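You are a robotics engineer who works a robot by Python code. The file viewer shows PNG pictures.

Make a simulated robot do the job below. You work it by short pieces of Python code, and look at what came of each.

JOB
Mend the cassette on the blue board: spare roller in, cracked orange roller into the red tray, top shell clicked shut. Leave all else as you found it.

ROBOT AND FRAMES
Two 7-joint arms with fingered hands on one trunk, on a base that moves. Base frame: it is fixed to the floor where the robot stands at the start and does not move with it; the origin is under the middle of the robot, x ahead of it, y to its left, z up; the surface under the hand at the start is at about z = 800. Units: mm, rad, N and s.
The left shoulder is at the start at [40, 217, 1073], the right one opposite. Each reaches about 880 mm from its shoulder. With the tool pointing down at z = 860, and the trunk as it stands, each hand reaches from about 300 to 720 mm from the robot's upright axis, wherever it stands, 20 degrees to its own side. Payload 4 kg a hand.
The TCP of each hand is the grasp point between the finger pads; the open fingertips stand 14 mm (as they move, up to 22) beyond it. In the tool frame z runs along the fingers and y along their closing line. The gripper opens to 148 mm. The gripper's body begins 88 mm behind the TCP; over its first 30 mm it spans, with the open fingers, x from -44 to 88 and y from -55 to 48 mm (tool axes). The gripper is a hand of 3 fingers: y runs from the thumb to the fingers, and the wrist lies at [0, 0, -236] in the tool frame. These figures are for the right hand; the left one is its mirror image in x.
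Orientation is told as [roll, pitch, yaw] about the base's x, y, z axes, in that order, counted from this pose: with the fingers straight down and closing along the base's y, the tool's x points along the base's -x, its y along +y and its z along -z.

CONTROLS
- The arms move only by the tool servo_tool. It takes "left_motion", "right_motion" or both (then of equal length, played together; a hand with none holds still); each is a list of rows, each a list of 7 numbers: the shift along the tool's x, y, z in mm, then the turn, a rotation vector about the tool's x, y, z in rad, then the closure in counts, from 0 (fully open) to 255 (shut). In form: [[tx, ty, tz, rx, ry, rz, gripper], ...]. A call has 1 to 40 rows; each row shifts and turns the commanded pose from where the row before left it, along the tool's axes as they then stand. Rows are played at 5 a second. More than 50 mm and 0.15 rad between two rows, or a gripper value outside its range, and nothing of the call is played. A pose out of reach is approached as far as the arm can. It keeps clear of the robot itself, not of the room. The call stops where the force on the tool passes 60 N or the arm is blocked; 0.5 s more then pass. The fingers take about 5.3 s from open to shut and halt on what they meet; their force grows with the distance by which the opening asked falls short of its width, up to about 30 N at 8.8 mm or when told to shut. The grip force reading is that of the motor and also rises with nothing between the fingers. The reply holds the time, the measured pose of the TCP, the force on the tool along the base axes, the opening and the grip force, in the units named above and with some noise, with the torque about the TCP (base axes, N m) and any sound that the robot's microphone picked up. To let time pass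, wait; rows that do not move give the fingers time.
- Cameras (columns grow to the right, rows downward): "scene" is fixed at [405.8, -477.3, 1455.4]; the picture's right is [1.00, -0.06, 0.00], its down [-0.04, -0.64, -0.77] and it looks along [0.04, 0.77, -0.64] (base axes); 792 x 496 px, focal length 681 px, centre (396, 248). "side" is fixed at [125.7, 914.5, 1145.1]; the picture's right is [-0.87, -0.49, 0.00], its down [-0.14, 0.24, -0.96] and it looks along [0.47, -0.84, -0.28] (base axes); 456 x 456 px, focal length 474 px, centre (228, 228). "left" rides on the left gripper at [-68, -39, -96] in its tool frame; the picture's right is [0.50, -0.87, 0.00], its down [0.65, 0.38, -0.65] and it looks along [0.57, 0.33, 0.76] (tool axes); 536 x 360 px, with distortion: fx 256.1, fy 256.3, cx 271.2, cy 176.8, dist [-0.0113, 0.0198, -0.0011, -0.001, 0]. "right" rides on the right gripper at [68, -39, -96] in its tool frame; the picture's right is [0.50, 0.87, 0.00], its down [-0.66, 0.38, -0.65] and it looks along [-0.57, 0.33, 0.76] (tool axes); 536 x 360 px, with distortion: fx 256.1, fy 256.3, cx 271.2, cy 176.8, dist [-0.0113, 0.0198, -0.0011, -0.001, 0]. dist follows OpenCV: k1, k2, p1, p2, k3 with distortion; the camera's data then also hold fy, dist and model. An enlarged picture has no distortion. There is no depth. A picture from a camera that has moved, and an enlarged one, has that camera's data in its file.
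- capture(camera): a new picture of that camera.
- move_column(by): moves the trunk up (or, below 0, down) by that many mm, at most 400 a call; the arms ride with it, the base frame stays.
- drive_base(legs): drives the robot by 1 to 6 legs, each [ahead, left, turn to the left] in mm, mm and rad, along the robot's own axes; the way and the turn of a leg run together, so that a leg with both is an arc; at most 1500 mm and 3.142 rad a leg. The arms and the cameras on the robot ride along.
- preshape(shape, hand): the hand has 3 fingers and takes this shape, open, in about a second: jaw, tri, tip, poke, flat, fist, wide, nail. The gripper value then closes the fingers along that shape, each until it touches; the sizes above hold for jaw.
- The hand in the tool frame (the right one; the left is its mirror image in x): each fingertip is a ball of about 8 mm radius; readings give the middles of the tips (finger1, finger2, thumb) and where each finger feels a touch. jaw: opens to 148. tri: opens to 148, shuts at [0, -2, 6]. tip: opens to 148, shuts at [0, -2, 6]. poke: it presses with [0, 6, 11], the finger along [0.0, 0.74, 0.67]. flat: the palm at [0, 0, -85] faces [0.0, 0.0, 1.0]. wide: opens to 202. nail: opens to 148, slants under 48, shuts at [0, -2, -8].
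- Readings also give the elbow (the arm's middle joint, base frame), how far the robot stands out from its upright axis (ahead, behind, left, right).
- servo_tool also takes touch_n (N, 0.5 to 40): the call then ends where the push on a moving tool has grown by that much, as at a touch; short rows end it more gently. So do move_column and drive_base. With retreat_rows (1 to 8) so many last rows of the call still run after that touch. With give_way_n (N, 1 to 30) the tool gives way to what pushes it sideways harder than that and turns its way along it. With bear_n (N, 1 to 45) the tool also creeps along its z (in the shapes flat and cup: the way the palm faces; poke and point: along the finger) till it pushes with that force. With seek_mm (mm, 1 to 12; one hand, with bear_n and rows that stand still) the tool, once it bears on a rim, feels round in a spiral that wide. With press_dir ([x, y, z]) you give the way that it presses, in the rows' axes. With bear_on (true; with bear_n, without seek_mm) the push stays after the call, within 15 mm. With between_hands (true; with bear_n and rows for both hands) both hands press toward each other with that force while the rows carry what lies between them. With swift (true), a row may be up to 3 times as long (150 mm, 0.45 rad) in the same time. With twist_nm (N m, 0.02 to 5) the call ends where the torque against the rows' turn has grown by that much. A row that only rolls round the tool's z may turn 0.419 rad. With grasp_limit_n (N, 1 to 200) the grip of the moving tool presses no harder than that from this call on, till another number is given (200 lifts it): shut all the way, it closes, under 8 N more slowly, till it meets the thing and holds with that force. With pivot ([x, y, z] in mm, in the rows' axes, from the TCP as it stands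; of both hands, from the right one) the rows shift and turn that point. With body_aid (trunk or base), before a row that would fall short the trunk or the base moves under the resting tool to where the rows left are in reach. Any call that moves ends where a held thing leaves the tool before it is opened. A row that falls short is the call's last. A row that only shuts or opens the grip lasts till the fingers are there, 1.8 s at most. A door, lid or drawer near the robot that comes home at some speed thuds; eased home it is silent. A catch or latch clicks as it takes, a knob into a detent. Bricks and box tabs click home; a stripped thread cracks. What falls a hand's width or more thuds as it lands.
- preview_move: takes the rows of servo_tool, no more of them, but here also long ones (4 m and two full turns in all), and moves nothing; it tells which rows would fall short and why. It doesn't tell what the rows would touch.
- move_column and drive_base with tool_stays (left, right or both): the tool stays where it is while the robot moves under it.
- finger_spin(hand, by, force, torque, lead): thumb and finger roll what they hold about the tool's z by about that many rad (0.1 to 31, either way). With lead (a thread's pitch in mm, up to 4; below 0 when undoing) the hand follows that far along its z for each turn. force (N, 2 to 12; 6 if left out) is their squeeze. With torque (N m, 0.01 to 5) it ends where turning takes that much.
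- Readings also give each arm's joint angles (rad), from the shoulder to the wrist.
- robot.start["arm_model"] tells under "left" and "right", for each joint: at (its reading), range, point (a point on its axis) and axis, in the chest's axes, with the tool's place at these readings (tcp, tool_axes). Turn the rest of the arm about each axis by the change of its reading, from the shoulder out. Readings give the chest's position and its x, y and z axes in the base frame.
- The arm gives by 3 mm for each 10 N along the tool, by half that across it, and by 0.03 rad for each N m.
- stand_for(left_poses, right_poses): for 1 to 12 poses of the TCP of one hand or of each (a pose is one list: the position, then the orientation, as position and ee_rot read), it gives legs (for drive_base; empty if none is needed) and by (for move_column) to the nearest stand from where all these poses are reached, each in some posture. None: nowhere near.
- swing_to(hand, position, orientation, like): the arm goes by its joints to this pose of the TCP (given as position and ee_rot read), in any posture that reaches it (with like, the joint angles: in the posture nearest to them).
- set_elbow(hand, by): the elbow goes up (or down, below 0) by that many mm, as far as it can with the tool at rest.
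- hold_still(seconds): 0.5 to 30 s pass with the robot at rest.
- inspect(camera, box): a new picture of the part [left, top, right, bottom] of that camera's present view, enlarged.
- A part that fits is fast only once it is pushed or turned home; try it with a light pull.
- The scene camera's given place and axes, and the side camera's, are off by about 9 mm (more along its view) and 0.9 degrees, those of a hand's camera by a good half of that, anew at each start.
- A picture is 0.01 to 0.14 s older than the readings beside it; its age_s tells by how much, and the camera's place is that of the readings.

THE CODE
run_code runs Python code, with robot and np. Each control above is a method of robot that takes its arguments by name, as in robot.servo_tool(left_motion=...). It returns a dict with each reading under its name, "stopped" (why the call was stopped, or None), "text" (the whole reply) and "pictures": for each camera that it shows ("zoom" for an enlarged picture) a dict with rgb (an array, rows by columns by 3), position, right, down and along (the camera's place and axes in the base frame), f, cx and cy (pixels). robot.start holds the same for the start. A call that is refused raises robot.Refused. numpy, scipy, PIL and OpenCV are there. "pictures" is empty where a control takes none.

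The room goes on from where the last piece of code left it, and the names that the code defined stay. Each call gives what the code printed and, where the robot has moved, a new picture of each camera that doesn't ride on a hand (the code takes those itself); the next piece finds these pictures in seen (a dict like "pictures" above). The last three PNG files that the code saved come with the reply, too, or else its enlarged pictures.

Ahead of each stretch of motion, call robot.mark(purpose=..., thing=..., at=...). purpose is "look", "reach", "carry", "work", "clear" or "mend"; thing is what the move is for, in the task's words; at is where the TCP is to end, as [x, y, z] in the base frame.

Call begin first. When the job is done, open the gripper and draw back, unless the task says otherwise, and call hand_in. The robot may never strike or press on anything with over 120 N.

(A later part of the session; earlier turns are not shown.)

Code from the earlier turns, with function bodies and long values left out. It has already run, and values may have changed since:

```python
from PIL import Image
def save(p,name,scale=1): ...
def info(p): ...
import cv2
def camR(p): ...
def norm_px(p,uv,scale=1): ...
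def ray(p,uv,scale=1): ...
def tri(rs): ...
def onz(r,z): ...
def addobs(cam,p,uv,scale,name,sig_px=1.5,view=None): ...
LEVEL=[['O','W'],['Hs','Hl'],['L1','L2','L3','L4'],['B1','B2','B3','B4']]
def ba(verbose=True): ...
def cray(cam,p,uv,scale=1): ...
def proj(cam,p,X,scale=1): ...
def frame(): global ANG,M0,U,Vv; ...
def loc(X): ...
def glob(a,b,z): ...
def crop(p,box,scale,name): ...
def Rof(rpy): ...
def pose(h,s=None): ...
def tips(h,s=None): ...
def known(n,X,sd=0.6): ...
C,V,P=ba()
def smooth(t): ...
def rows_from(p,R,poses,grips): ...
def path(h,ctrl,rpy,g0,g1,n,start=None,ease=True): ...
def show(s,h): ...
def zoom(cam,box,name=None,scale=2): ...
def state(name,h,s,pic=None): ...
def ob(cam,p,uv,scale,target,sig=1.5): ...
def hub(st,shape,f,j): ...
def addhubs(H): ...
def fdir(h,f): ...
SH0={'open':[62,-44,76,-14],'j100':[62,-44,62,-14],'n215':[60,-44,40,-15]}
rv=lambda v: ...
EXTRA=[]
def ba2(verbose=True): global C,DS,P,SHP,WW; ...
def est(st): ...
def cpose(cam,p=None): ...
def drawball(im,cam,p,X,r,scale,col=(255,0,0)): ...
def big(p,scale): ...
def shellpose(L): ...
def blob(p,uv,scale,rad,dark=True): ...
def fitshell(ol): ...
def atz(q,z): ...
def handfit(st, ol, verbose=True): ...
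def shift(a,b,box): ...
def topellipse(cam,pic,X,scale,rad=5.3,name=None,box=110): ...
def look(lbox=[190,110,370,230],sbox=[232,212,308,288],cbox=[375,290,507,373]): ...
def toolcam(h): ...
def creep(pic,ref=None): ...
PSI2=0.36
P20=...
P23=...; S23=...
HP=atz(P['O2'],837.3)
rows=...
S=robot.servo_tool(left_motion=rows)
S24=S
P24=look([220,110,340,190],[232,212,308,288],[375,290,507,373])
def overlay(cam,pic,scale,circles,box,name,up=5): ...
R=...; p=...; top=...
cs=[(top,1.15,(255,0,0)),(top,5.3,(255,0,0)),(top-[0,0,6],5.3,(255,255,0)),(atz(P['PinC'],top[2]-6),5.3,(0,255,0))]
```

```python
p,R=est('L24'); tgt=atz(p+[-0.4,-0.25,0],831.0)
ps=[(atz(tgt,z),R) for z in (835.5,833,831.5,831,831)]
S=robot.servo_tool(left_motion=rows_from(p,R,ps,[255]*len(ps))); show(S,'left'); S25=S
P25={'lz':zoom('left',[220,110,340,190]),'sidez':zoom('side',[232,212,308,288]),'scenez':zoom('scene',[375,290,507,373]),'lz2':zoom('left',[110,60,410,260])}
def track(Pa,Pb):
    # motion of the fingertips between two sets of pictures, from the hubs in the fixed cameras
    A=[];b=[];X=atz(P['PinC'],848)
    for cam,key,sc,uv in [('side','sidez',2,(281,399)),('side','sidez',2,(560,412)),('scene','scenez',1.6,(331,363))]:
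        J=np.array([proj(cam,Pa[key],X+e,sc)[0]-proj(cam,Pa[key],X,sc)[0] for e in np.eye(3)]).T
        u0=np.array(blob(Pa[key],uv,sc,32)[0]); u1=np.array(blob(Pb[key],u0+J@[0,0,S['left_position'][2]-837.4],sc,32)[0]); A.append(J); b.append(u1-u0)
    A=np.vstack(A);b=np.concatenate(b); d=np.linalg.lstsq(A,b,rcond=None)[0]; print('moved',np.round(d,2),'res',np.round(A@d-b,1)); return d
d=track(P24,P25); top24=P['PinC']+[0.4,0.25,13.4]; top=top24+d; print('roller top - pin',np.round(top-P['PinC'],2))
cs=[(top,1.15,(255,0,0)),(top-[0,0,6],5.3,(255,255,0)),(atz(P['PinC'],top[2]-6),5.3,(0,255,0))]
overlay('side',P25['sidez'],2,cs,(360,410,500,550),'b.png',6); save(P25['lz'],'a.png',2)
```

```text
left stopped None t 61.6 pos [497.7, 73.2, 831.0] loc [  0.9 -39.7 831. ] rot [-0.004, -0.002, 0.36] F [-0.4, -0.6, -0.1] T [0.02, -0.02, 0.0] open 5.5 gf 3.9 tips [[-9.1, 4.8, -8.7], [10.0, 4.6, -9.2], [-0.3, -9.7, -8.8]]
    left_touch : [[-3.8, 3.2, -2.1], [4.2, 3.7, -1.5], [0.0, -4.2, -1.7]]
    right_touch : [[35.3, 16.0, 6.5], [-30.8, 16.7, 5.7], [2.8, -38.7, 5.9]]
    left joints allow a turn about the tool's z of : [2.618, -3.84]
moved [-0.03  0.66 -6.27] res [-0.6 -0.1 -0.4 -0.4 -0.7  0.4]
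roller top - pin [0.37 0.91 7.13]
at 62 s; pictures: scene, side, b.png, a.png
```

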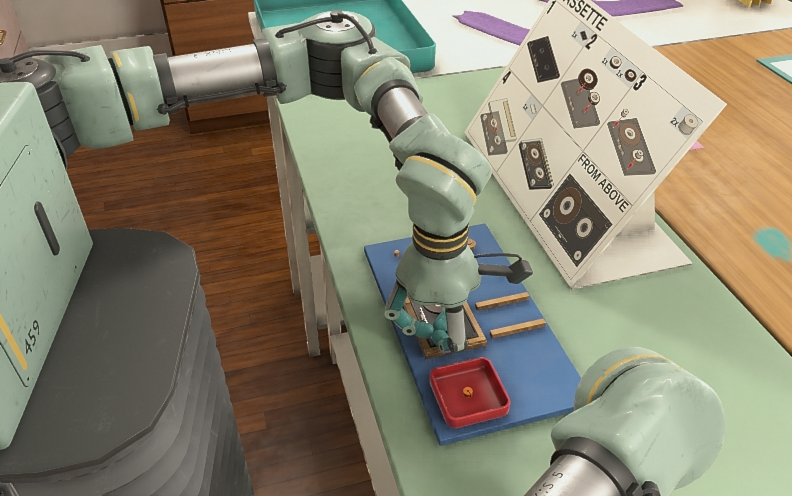

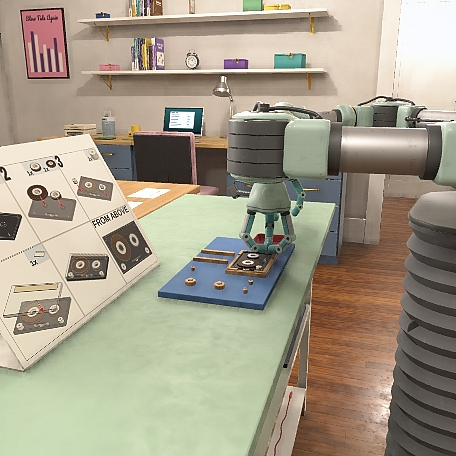

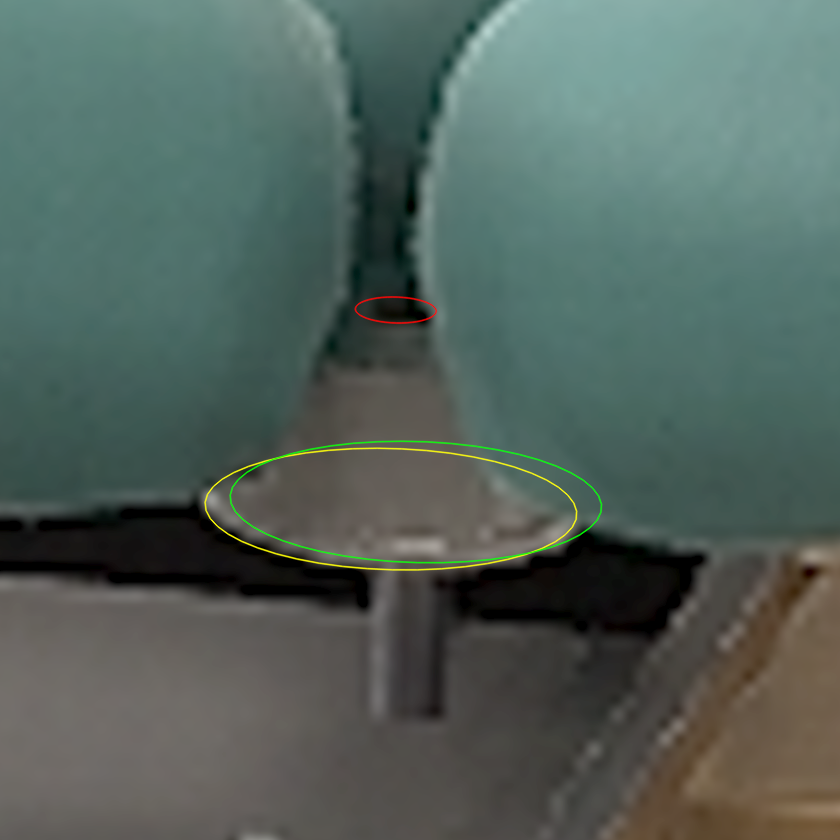

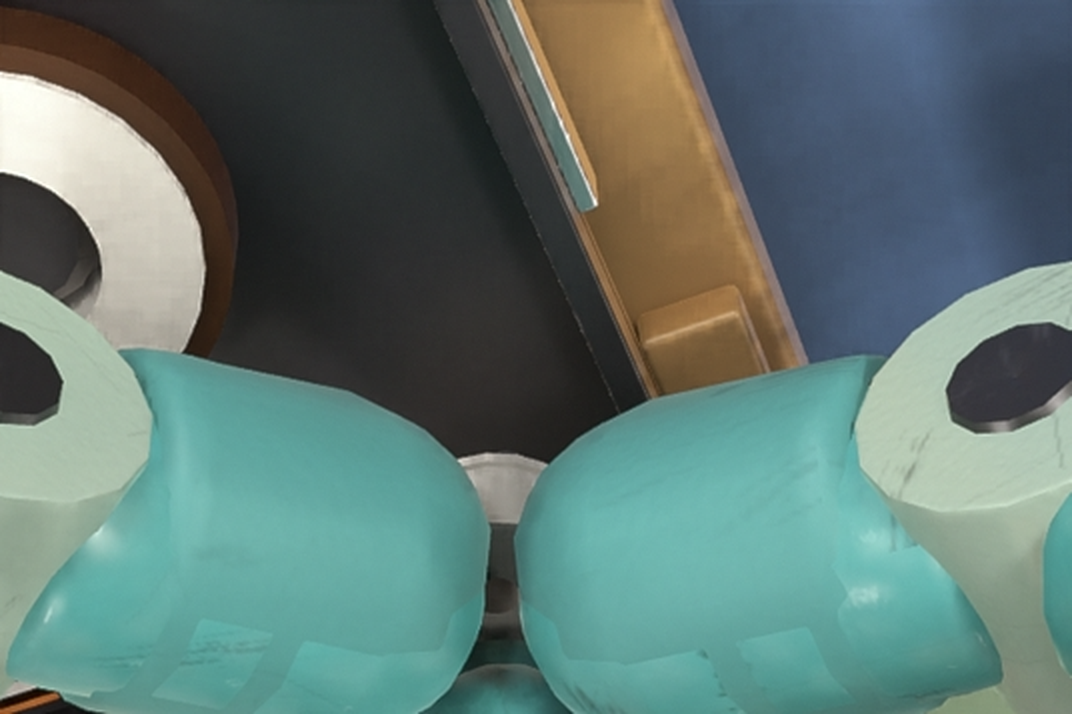

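```python
def nudge(h,d,g,n=1,hold=1,**kw):
    global S
    R=pose(h)[1]; t=R.T@np.array(d,float)/n
    S=robot.servo_tool(**{h+'_motion':[list(map(float,t))+[0,0,0,g]]*n+[[0,0,0,0,0,0,g]]*hold},**kw); show(S,h)
def check():
    Q={'lz':zoom('left',[220,110,340,190]),'sidez':zoom('side',[232,212,308,288]),'scenez':zoom('scene',[375,290,507,373])}
    d=track(P24,Q); top=top24+d; print('roller top - pin',np.round(top-P['PinC'],2))
    cs=[(top,1.15,(255,0,0)),(top-[0,0,6],5.3,(255,255,0)),(atz(P['PinC'],top[2]-6),5.3,(0,255,0))]
    overlay('side',Q['sidez'],2,cs,(360,410,500,550),'b.png',6); save(Q['lz'],'a.png',2); return Q
nudge('left',[-0.4,-1.0,-0.3],255); P26=check()
```

```text
left stopped None t 62.2 pos [495.7, 71.8, 829.4] loc [ -1.3 -40.6 829.4] rot [-0.004, -0.002, 0.36] F [0.8, -0.1, -0.3] T [-0.01, 0.0, 0.01] open 5.5 gf 4.1 tips [[-9.1, 4.8, -8.7], [10.0, 4.6, -9.2], [-0.3, -9.7, -8.8]]
    left_touch : [[-3.7, 3.5, -2.5], [3.6, 3.0, -2.0], [-1.3, -4.6, -1.7]]
    right_touch : [[34.5, 16.0, 6.3], [-30.6, 16.8, 6.1], [3.2, -39.4, 5.5]]
    left joints allow a turn about the tool's z of : [2.618, -3.84]
moved [-0.43 -0.09 -6.89] res [-0.9 -0.2 -0.4 -0.4 -0.9  0.5]
roller top - pin [-0.03  0.16  6.51]
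at 62 s; pictures: scene, side, b.png, a.png
```

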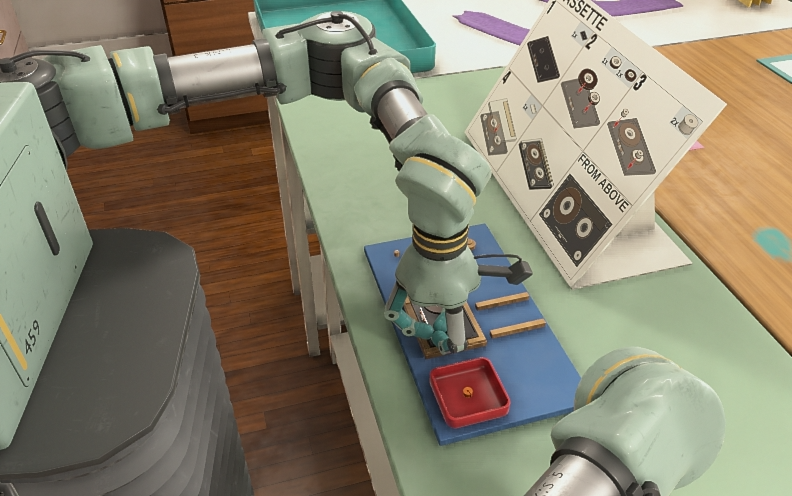

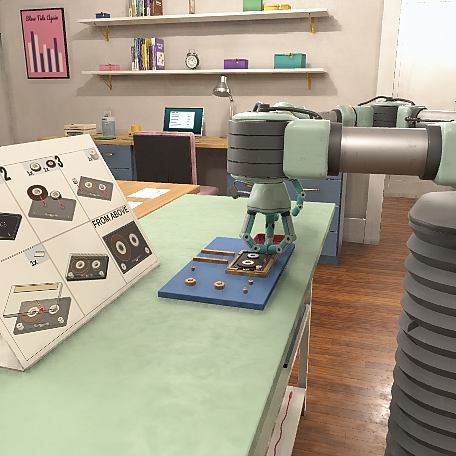

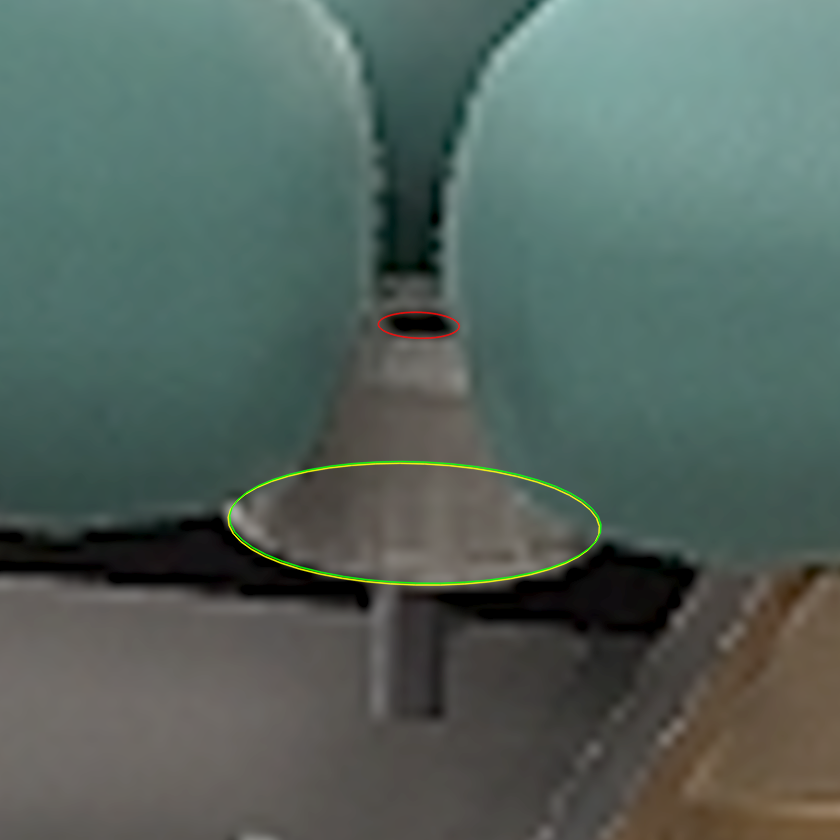

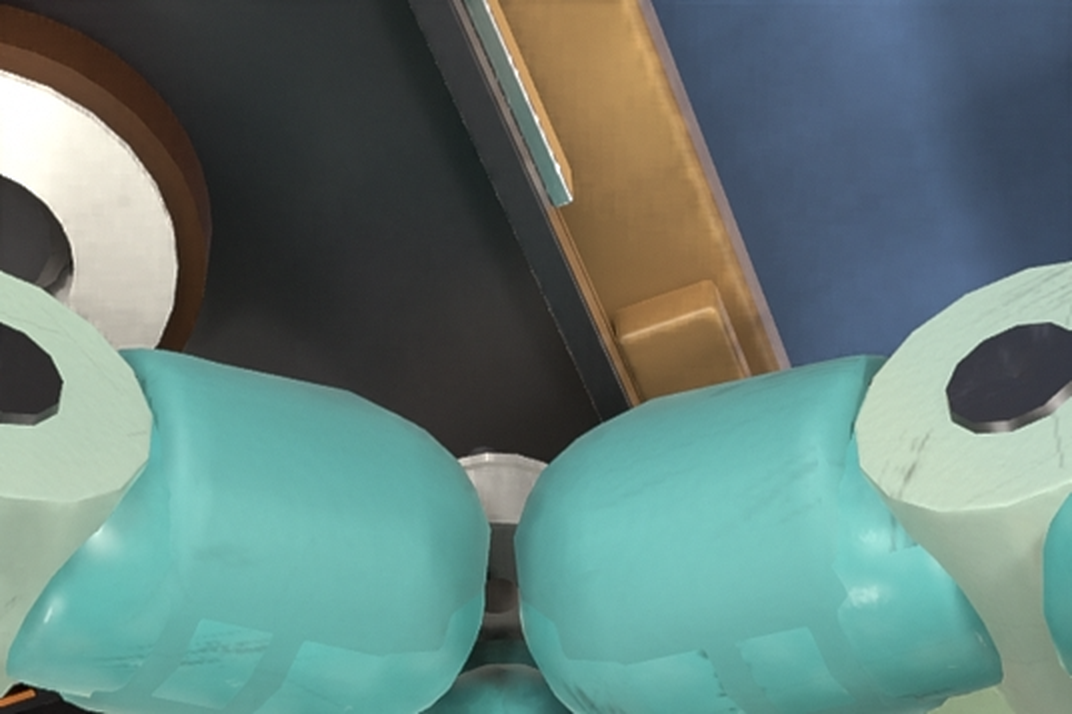

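```python
S=robot.hold_still(seconds=0.5); show(S,'left'); P27=check(); print([ (k,v['age_s']) for k,v in P27.items()])
```

```text
left stopped None t 62.7 pos [495.6, 71.7, 829.3] loc [ -1.4 -40.7 829.3] rot [-0.004, -0.002, 0.36] F [0.3, -0.7, 0.5] T [0.01, 0.0, 0.02] open 5.5 gf 4.0 tips [[-9.1, 4.8, -8.7], [10.0, 4.6, -9.2], [-0.3, -9.7, -8.8]]
    left_mean force : [0.08, 0.11, 0.01]
    left_touch : [[-4.1, 2.7, -1.7], [3.3, 3.2, -1.9], [0.0, -5.3, -1.7]]
    right_mean force : [-0.26, 0.34, -0.19]
    right_touch : [[35.3, 16.2, 6.2], [-31.1, 17.7, 5.2], [3.4, -39.2, 5.6]]
Traceback (most recent call last):
  File "code51", line 2, in <module>
    S=robot.hold_still(seconds=0.5); show(S,'left'); P27=check(); print([ (k,v['age_s']) for k,v in P27.items()])
                                                         ~~~~~^^
  File "code50", line 8, in check
    d=track(P24,Q); top=top24+d; print('roller top - pin',np.round(top-P['PinC'],2))
  File "code49", line 11, in track
    u0=np.array(blob(Pa[key],uv,sc,32)[0]); u1=np.array(blob(Pb[key],u0+J@[0,0,S['left_position'][2]-837.4],sc,32)[0]); A.append(J); b.append(u1-u0)
                                                        ~~~~~~~~~~~~~~~~~~~~~~~~~~~~~~~~~~~~~~~~~~~~~~~~~~~~~~~~~~^^^
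TypeError: 'NoneType' object is not subscriptable
at 63 s; pictures: scene, side, 199_zoom.png, 200_zoom.png, 201_zoom.png
```

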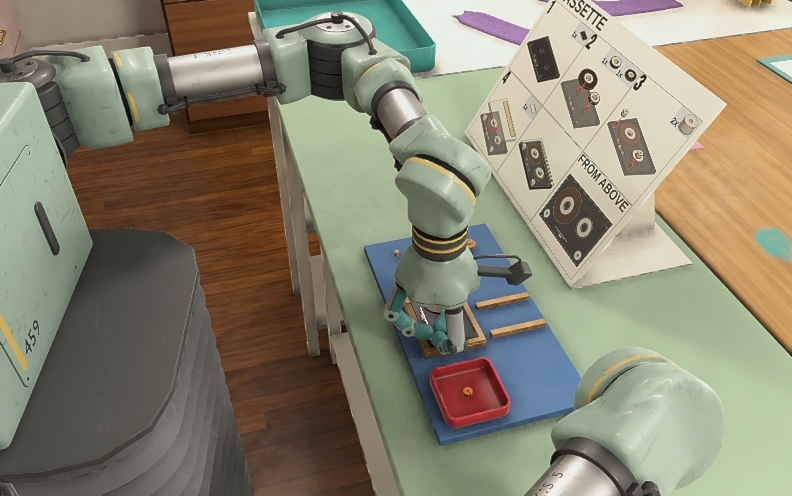

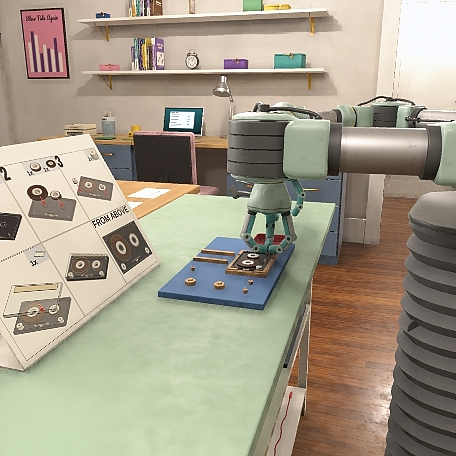

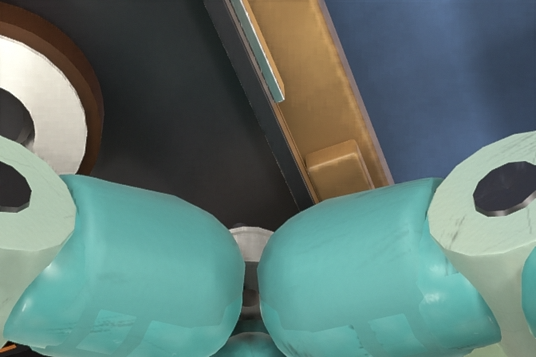

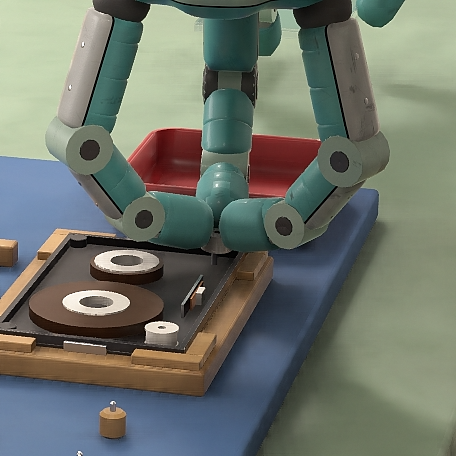

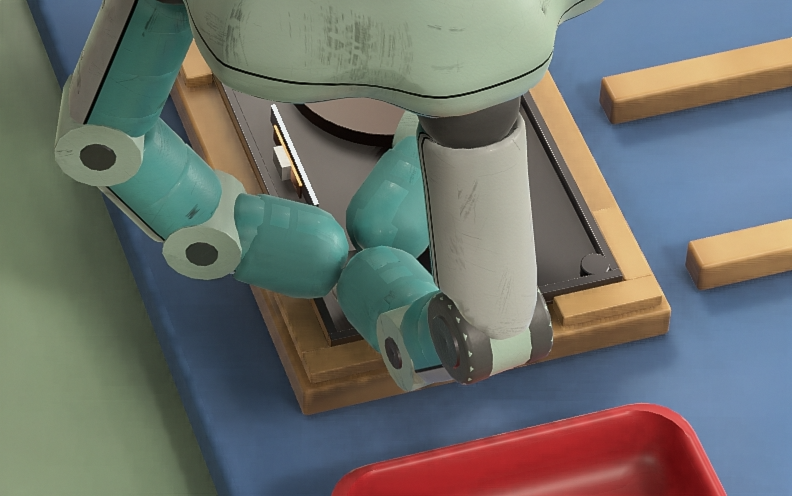

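```python
def match(a,b,uv,sc,rad,guess):
    A=cv2.cvtColor(big(a,sc),cv2.COLOR_RGB2GRAY).astype(np.float32);B=cv2.cvtColor(big(b,sc),cv2.COLOR_RGB2GRAY).astype(np.float32)
    u,v=map(int,uv); T_=A[v-rad:v+rad+1,u-rad:u+rad+1]; gu,gv=int(u+guess[0]),int(v+guess[1]); m=22
    r=cv2.matchTemplate(B[gv-rad-m:gv+rad+m+1,gu-rad-m:gu+rad+m+1],T_,cv2.TM_CCOEFF_NORMED); j,i=np.unravel_index(r[1:-1,1:-1].argmax(),(2*m-1,2*m-1)); j+=1;i+=1
    sub=lambda a,b,c:0.5*(a-c)/(a-2*b+c)
    return np.array([gu-m+i+sub(r[j,i-1],r[j,i],r[j,i+1])-u,gv-m+j+sub(r[j-1,i],r[j,i],r[j+1,i])-v])
def track(Pa,Pb):
    A=[];b=[];p,R=est('L24')
    for cam,key,sc,uv,f in [('side','sidez',2,(281,399),0),('side','sidez',2,(560,412),1),('scene','scenez',1.6,(331,363),1)]:
        X=p+R@(31*fdir('left',f)+[0,0,-14])
        J=np.array([proj(cam,Pa[key],X+e,sc)[0]-proj(cam,Pa[key],X,sc)[0] for e in np.eye(3)]).T
        A.append(J); b.append(match(Pa[key],Pb[key],uv,sc,28,J@[0,0,S['left_position'][2]-837.4]))
    A=np.vstack(A);b=np.concatenate(b); d=np.linalg.lstsq(A,b,rcond=None)[0]; print('moved',np.round(d,2),'res',np.round(A@d-b,1)); return d
track(P24,P26); P27=check()
```

```text
moved [-0.5  -0.08 -6.79] res [-0.1 -0.1 -0.2 -0.  -0.2  0.1]
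moved [-0.98 -0.82 -6.98] res [ 0.1  0.  -0.1  0.   0.1 -0. ]
roller top - pin [-0.58 -0.57  6.42]
at 63 s; pictures: b.png, a.png
```

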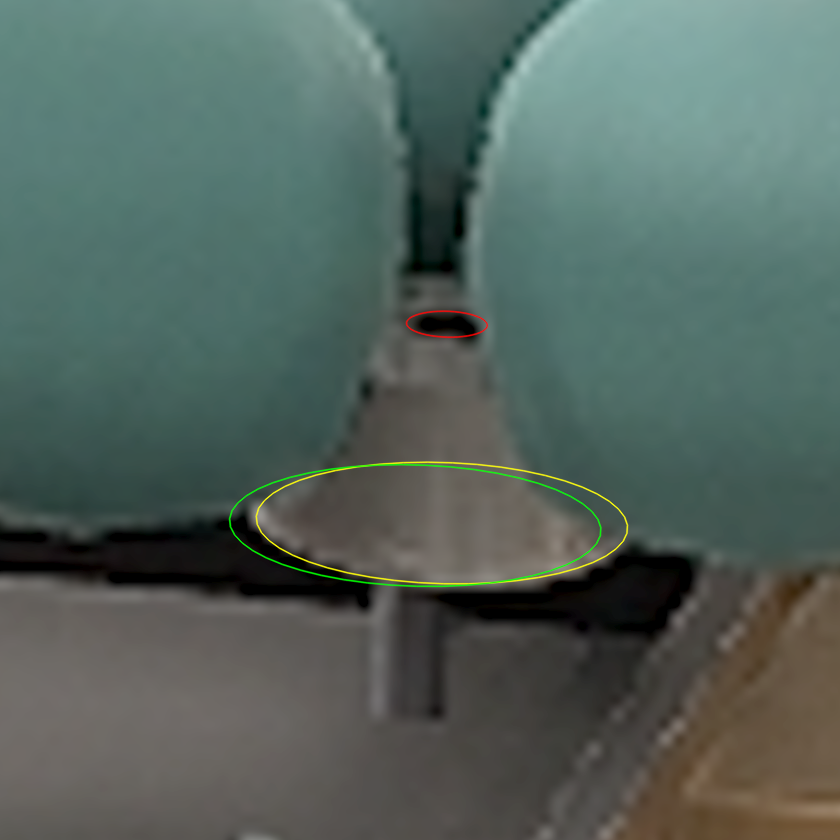

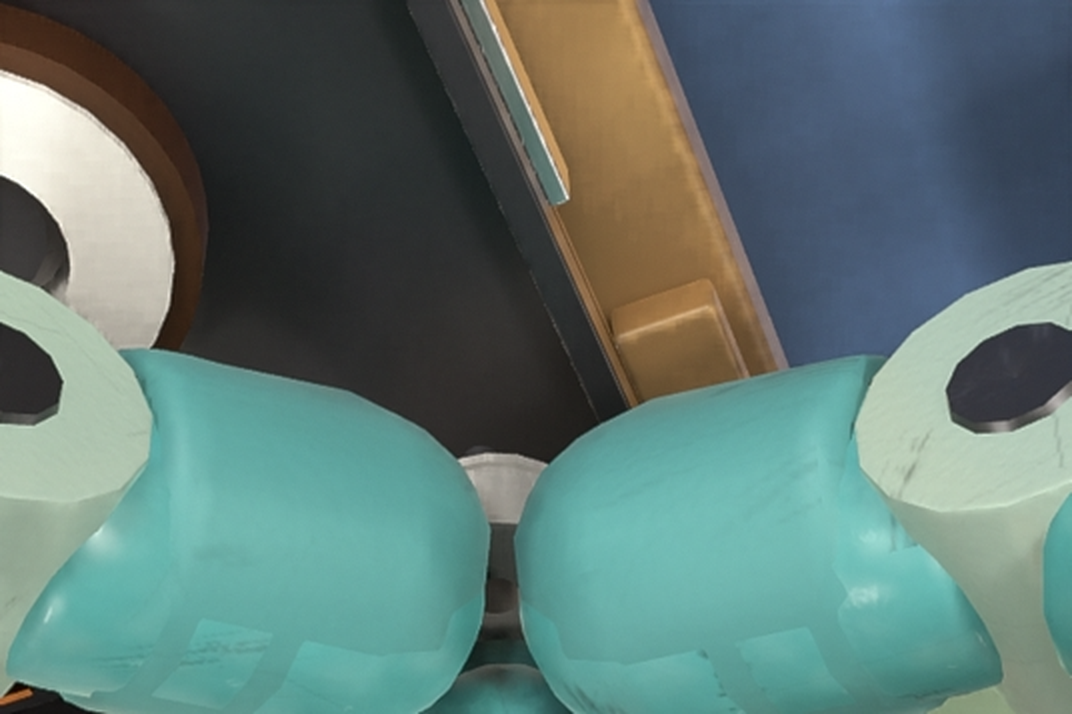

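```python
nudge('left',[0.4,0.45,-0.1],255,hold=2); P28=check()
```

```text
left stopped None t 63.3 pos [497.5, 71.6, 829.4] loc [  0.4 -41.2 829.4] rot [-0.004, -0.002, 0.36] F [0.2, -1.0, 0.1] T [0.03, 0.02, 0.0] open 5.5 gf 3.7 tips [[-9.1, 4.8, -8.7], [10.0, 4.6, -9.2], [-0.3, -9.7, -8.8]]
    left_mean force : [0.16, 0.03, 0.04]
    left_touch : [[-4.9, 3.4, -1.8], [4.0, 3.5, -1.4], [0.0, -5.3, -1.8]]
    right_mean force : [0.19, 0.24, -0.33]
    right_touch : [[35.4, 16.7, 5.9], [-31.2, 16.9, 5.9], [3.3, -39.7, 5.7]]
    left joints allow a turn about the tool's z of : [2.618, -3.84]
moved [ 0.24 -0.3  -7.26] res [ 0.1 -0.  -0.1  0.  -0.   0. ]
roller top - pin [ 0.64 -0.05  6.14]
at 63 s; pictures: scene, side, b.png, a.png
```

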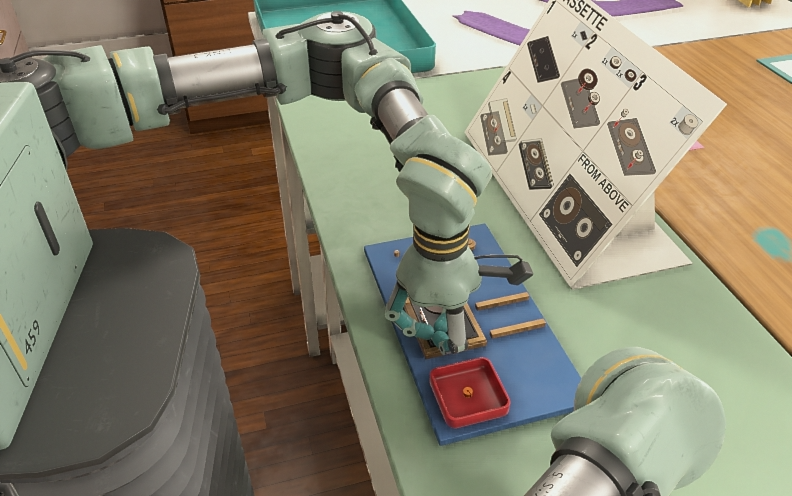

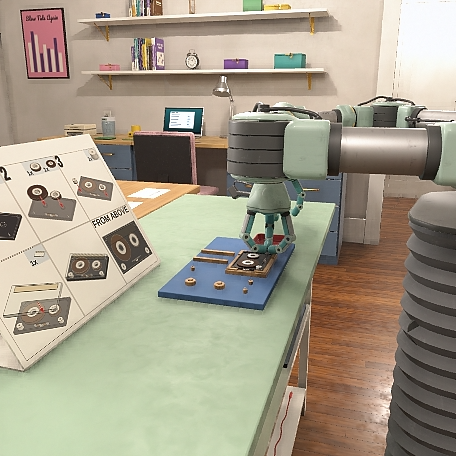

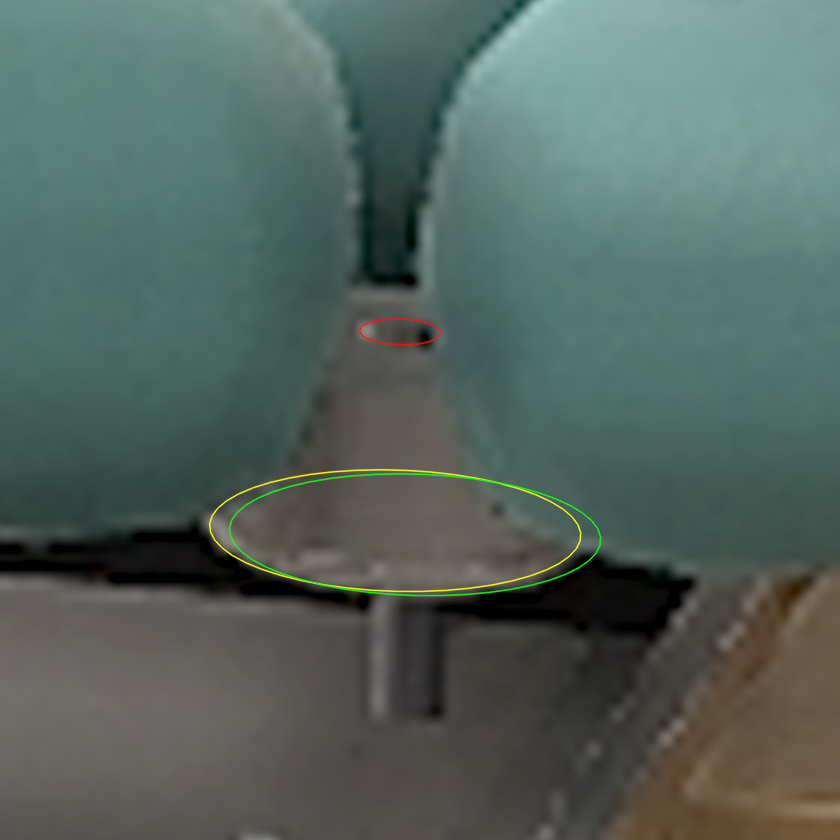

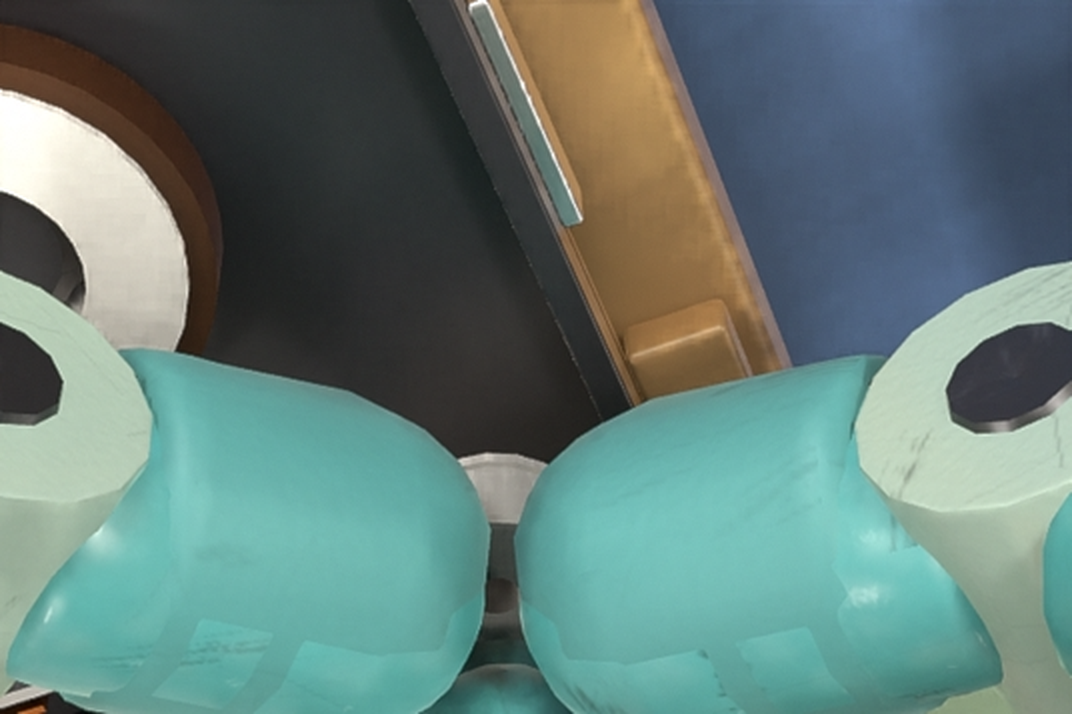

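```python
nudge('left',[-0.2,0,-2.4],255,n=3,hold=2,touch_n=2.5); P29=check()
```

```text
left stopped None t 64.5 pos [497.0, 72.3, 828.8] loc [  0.  -40.4 828.8] rot [-0.002, -0.002, 0.36] F [0.4, 0.8, -0.3] T [0.03, 0.0, -0.02] open 5.5 gf 4.2 tips [[-9.1, 4.8, -8.7], [10.0, 4.6, -9.2], [-0.3, -9.7, -8.8]]
    left_mean force : [-0.27, -0.27, -0.06]
    left_touch : [[-3.2, 3.6, -1.7], [4.4, 3.1, -1.4], [-0.1, -4.9, -2.7]]
    right_mean force : [-0.06, -0.16, -0.14]
    right_touch : [[34.8, 15.9, 7.1], [-30.5, 17.4, 6.0], [2.3, -38.6, 6.5]]
    left joints allow a turn about the tool's z of : [2.618, -3.84]
moved [-0.65 -0.57 -8.49] res [ 0.1 -0.1 -0.2  0.  -0.1  0.1]
roller top - pin [-0.25 -0.32  4.91]
at 65 s; pictures: scene, side, b.png, a.png
```

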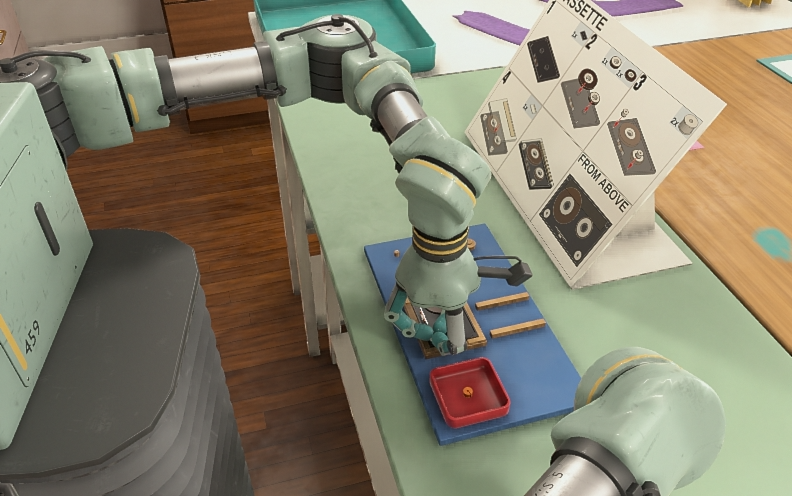

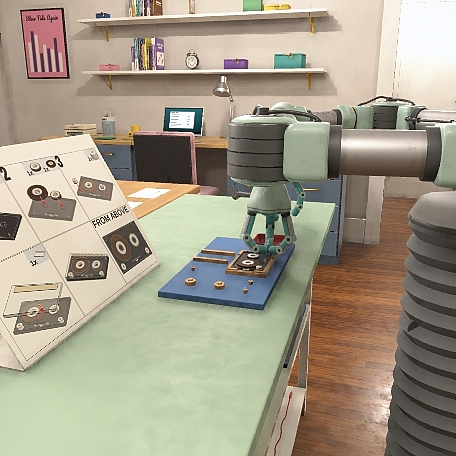

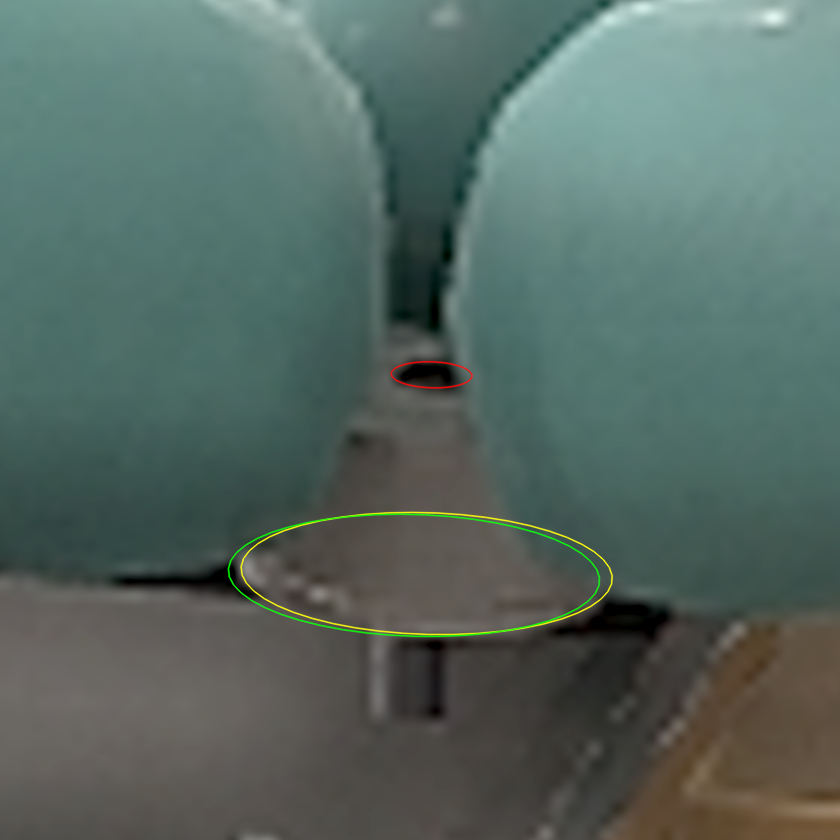

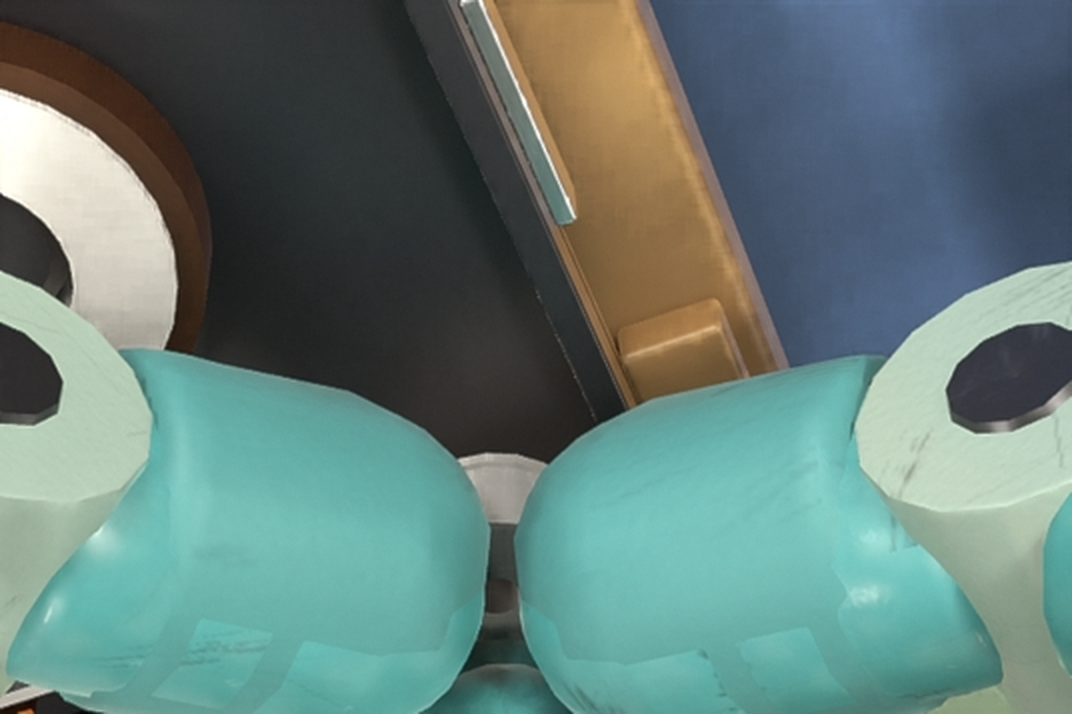

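```python
nudge('left',[0.1,0.15,-3.6],255,n=3,hold=2,touch_n=2.5); P30=check()
```

```text
left stopped None t 65.7 pos [496.4, 71.6, 824.3] loc [ -0.7 -40.9 824.3] rot [-0.004, -0.002, 0.36] F [-0.1, 0.4, -0.8] T [0.03, 0.02, 0.0] open 5.5 gf 4.2 tips [[-9.1, 4.8, -8.7], [10.0, 4.6, -9.2], [-0.3, -9.7, -8.8]]
    left_mean force : [-0.34, 0.02, 0.24]
    left_touch : [[-4.6, 2.6, -1.6], [3.3, 2.1, -1.8], [-0.3, -4.7, -2.0]]
    right_mean force : [-0.05, -0.01, -0.38]
    right_touch : [[35.5, 16.2, 6.5], [-31.0, 16.9, 6.2], [2.9, -39.2, 6.0]]
    left joints allow a turn about the tool's z of : [2.618, -3.84]
moved [ -0.37  -0.38 -12.61] res [-0.1 -0.1 -0.2 -0.  -0.2  0.1]
roller top - pin [ 0.03 -0.13  0.79]
at 66 s; pictures: scene, side, b.png, a.png
```

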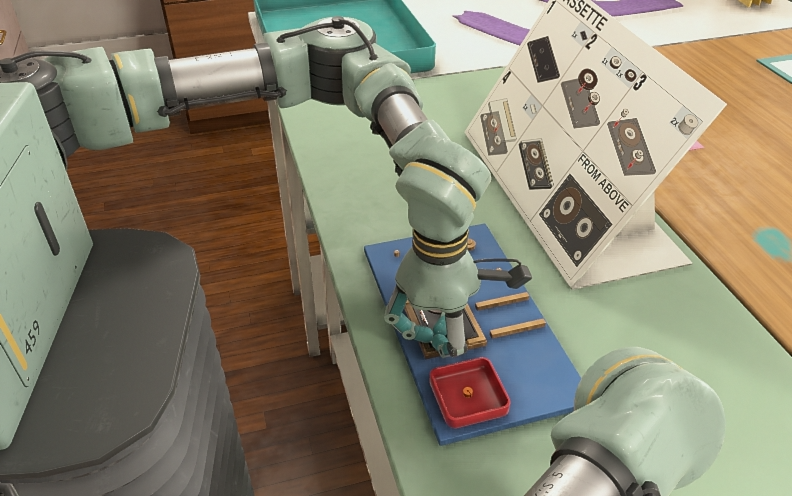

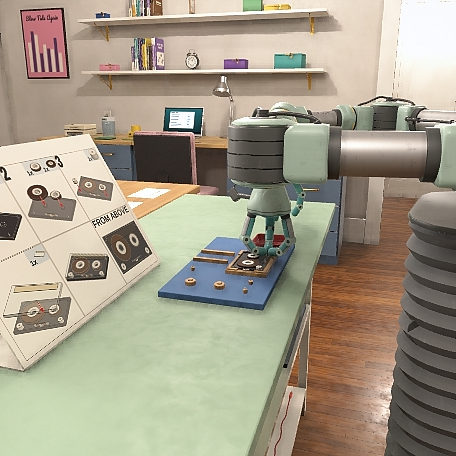

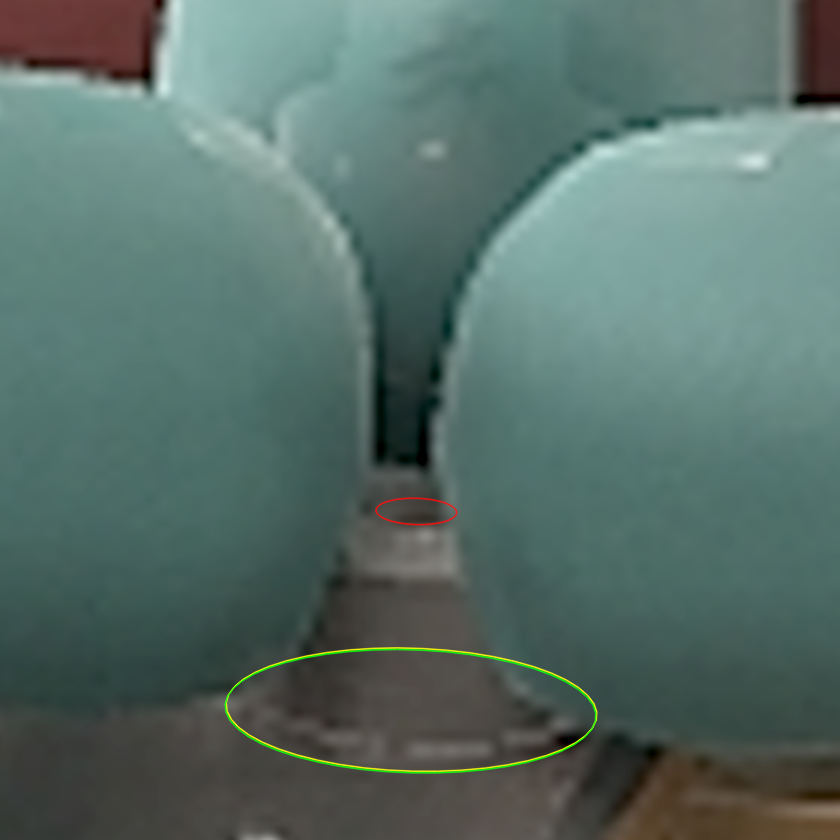

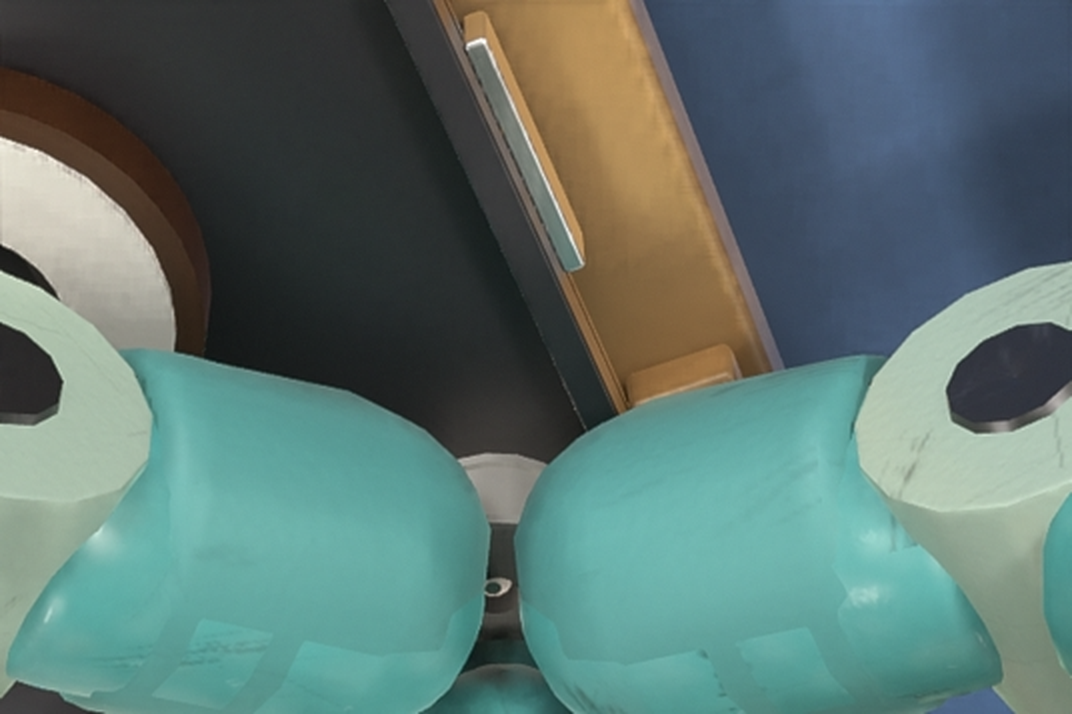

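```python
LP=np.array([505.,310,990])
robot.mark(purpose='clear',thing='spare roller',at=LP.tolist())
p,R=pose('left')
rows=[[0,0,-0.6,0,0,0,240],[0,0,-0.6,0,0,0,237],[0,0,-2,0,0,0,235],[0,0,-5,0,0,0,230],[0,0,-8,0,0,0,225]]
p2=p+[0,0,16.2]
rows+=path('left',[atz(p2,930),LP],[0,0,0.1],225,200,12,start=(p2,R))
print(robot.preview_move(left_motion=rows)['text'])
S=robot.servo_tool(left_motion=rows); show(S,'left'); S31=S
P31={}
P31['rz']=zoom('right',[100,0,460,240],'a.png'); creep(P31['rz'])
P31['sidez']=zoom('side',[212,215,288,291],'b.png')
P31['scenez']=zoom('scene',[380,275,512,358],'c.png',1.6)
```

```text
every row is in reach
left fingertips at the last pose, as now bent (base frame): [[513.0, 316.0, 999.0], [495.0, 314.0, 999.0], [505.0, 300.0, 999.0]]
left stopped None t 70.8 pos [504.3, 309.4, 990.0] loc [ 58.8 189.4 990. ] rot [0.004, 0.002, 0.105] F [-0.3, 0.5, -0.1] T [-0.01, 0.02, -0.01] open 31.9 gf 0.0 tips [[-21.0, 12.1, -7.8], [21.4, 12.4, -8.3], [-0.1, -24.0, -7.6]]
    right_touch : [[35.4, 16.2, 6.2], [-31.3, 17.1, 5.6], [2.4, -39.0, 5.2]]
    left joints allow a turn about the tool's z of : [1.571, -4.887]
shell moved in hand: xyz [ 0.06 -0.2   0.09] down at the 3 tips [-0.17 -0.3   0.85] yaw 0.0032
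at 71 s; pictures: scene, side, a.png, b.png, c.png
```

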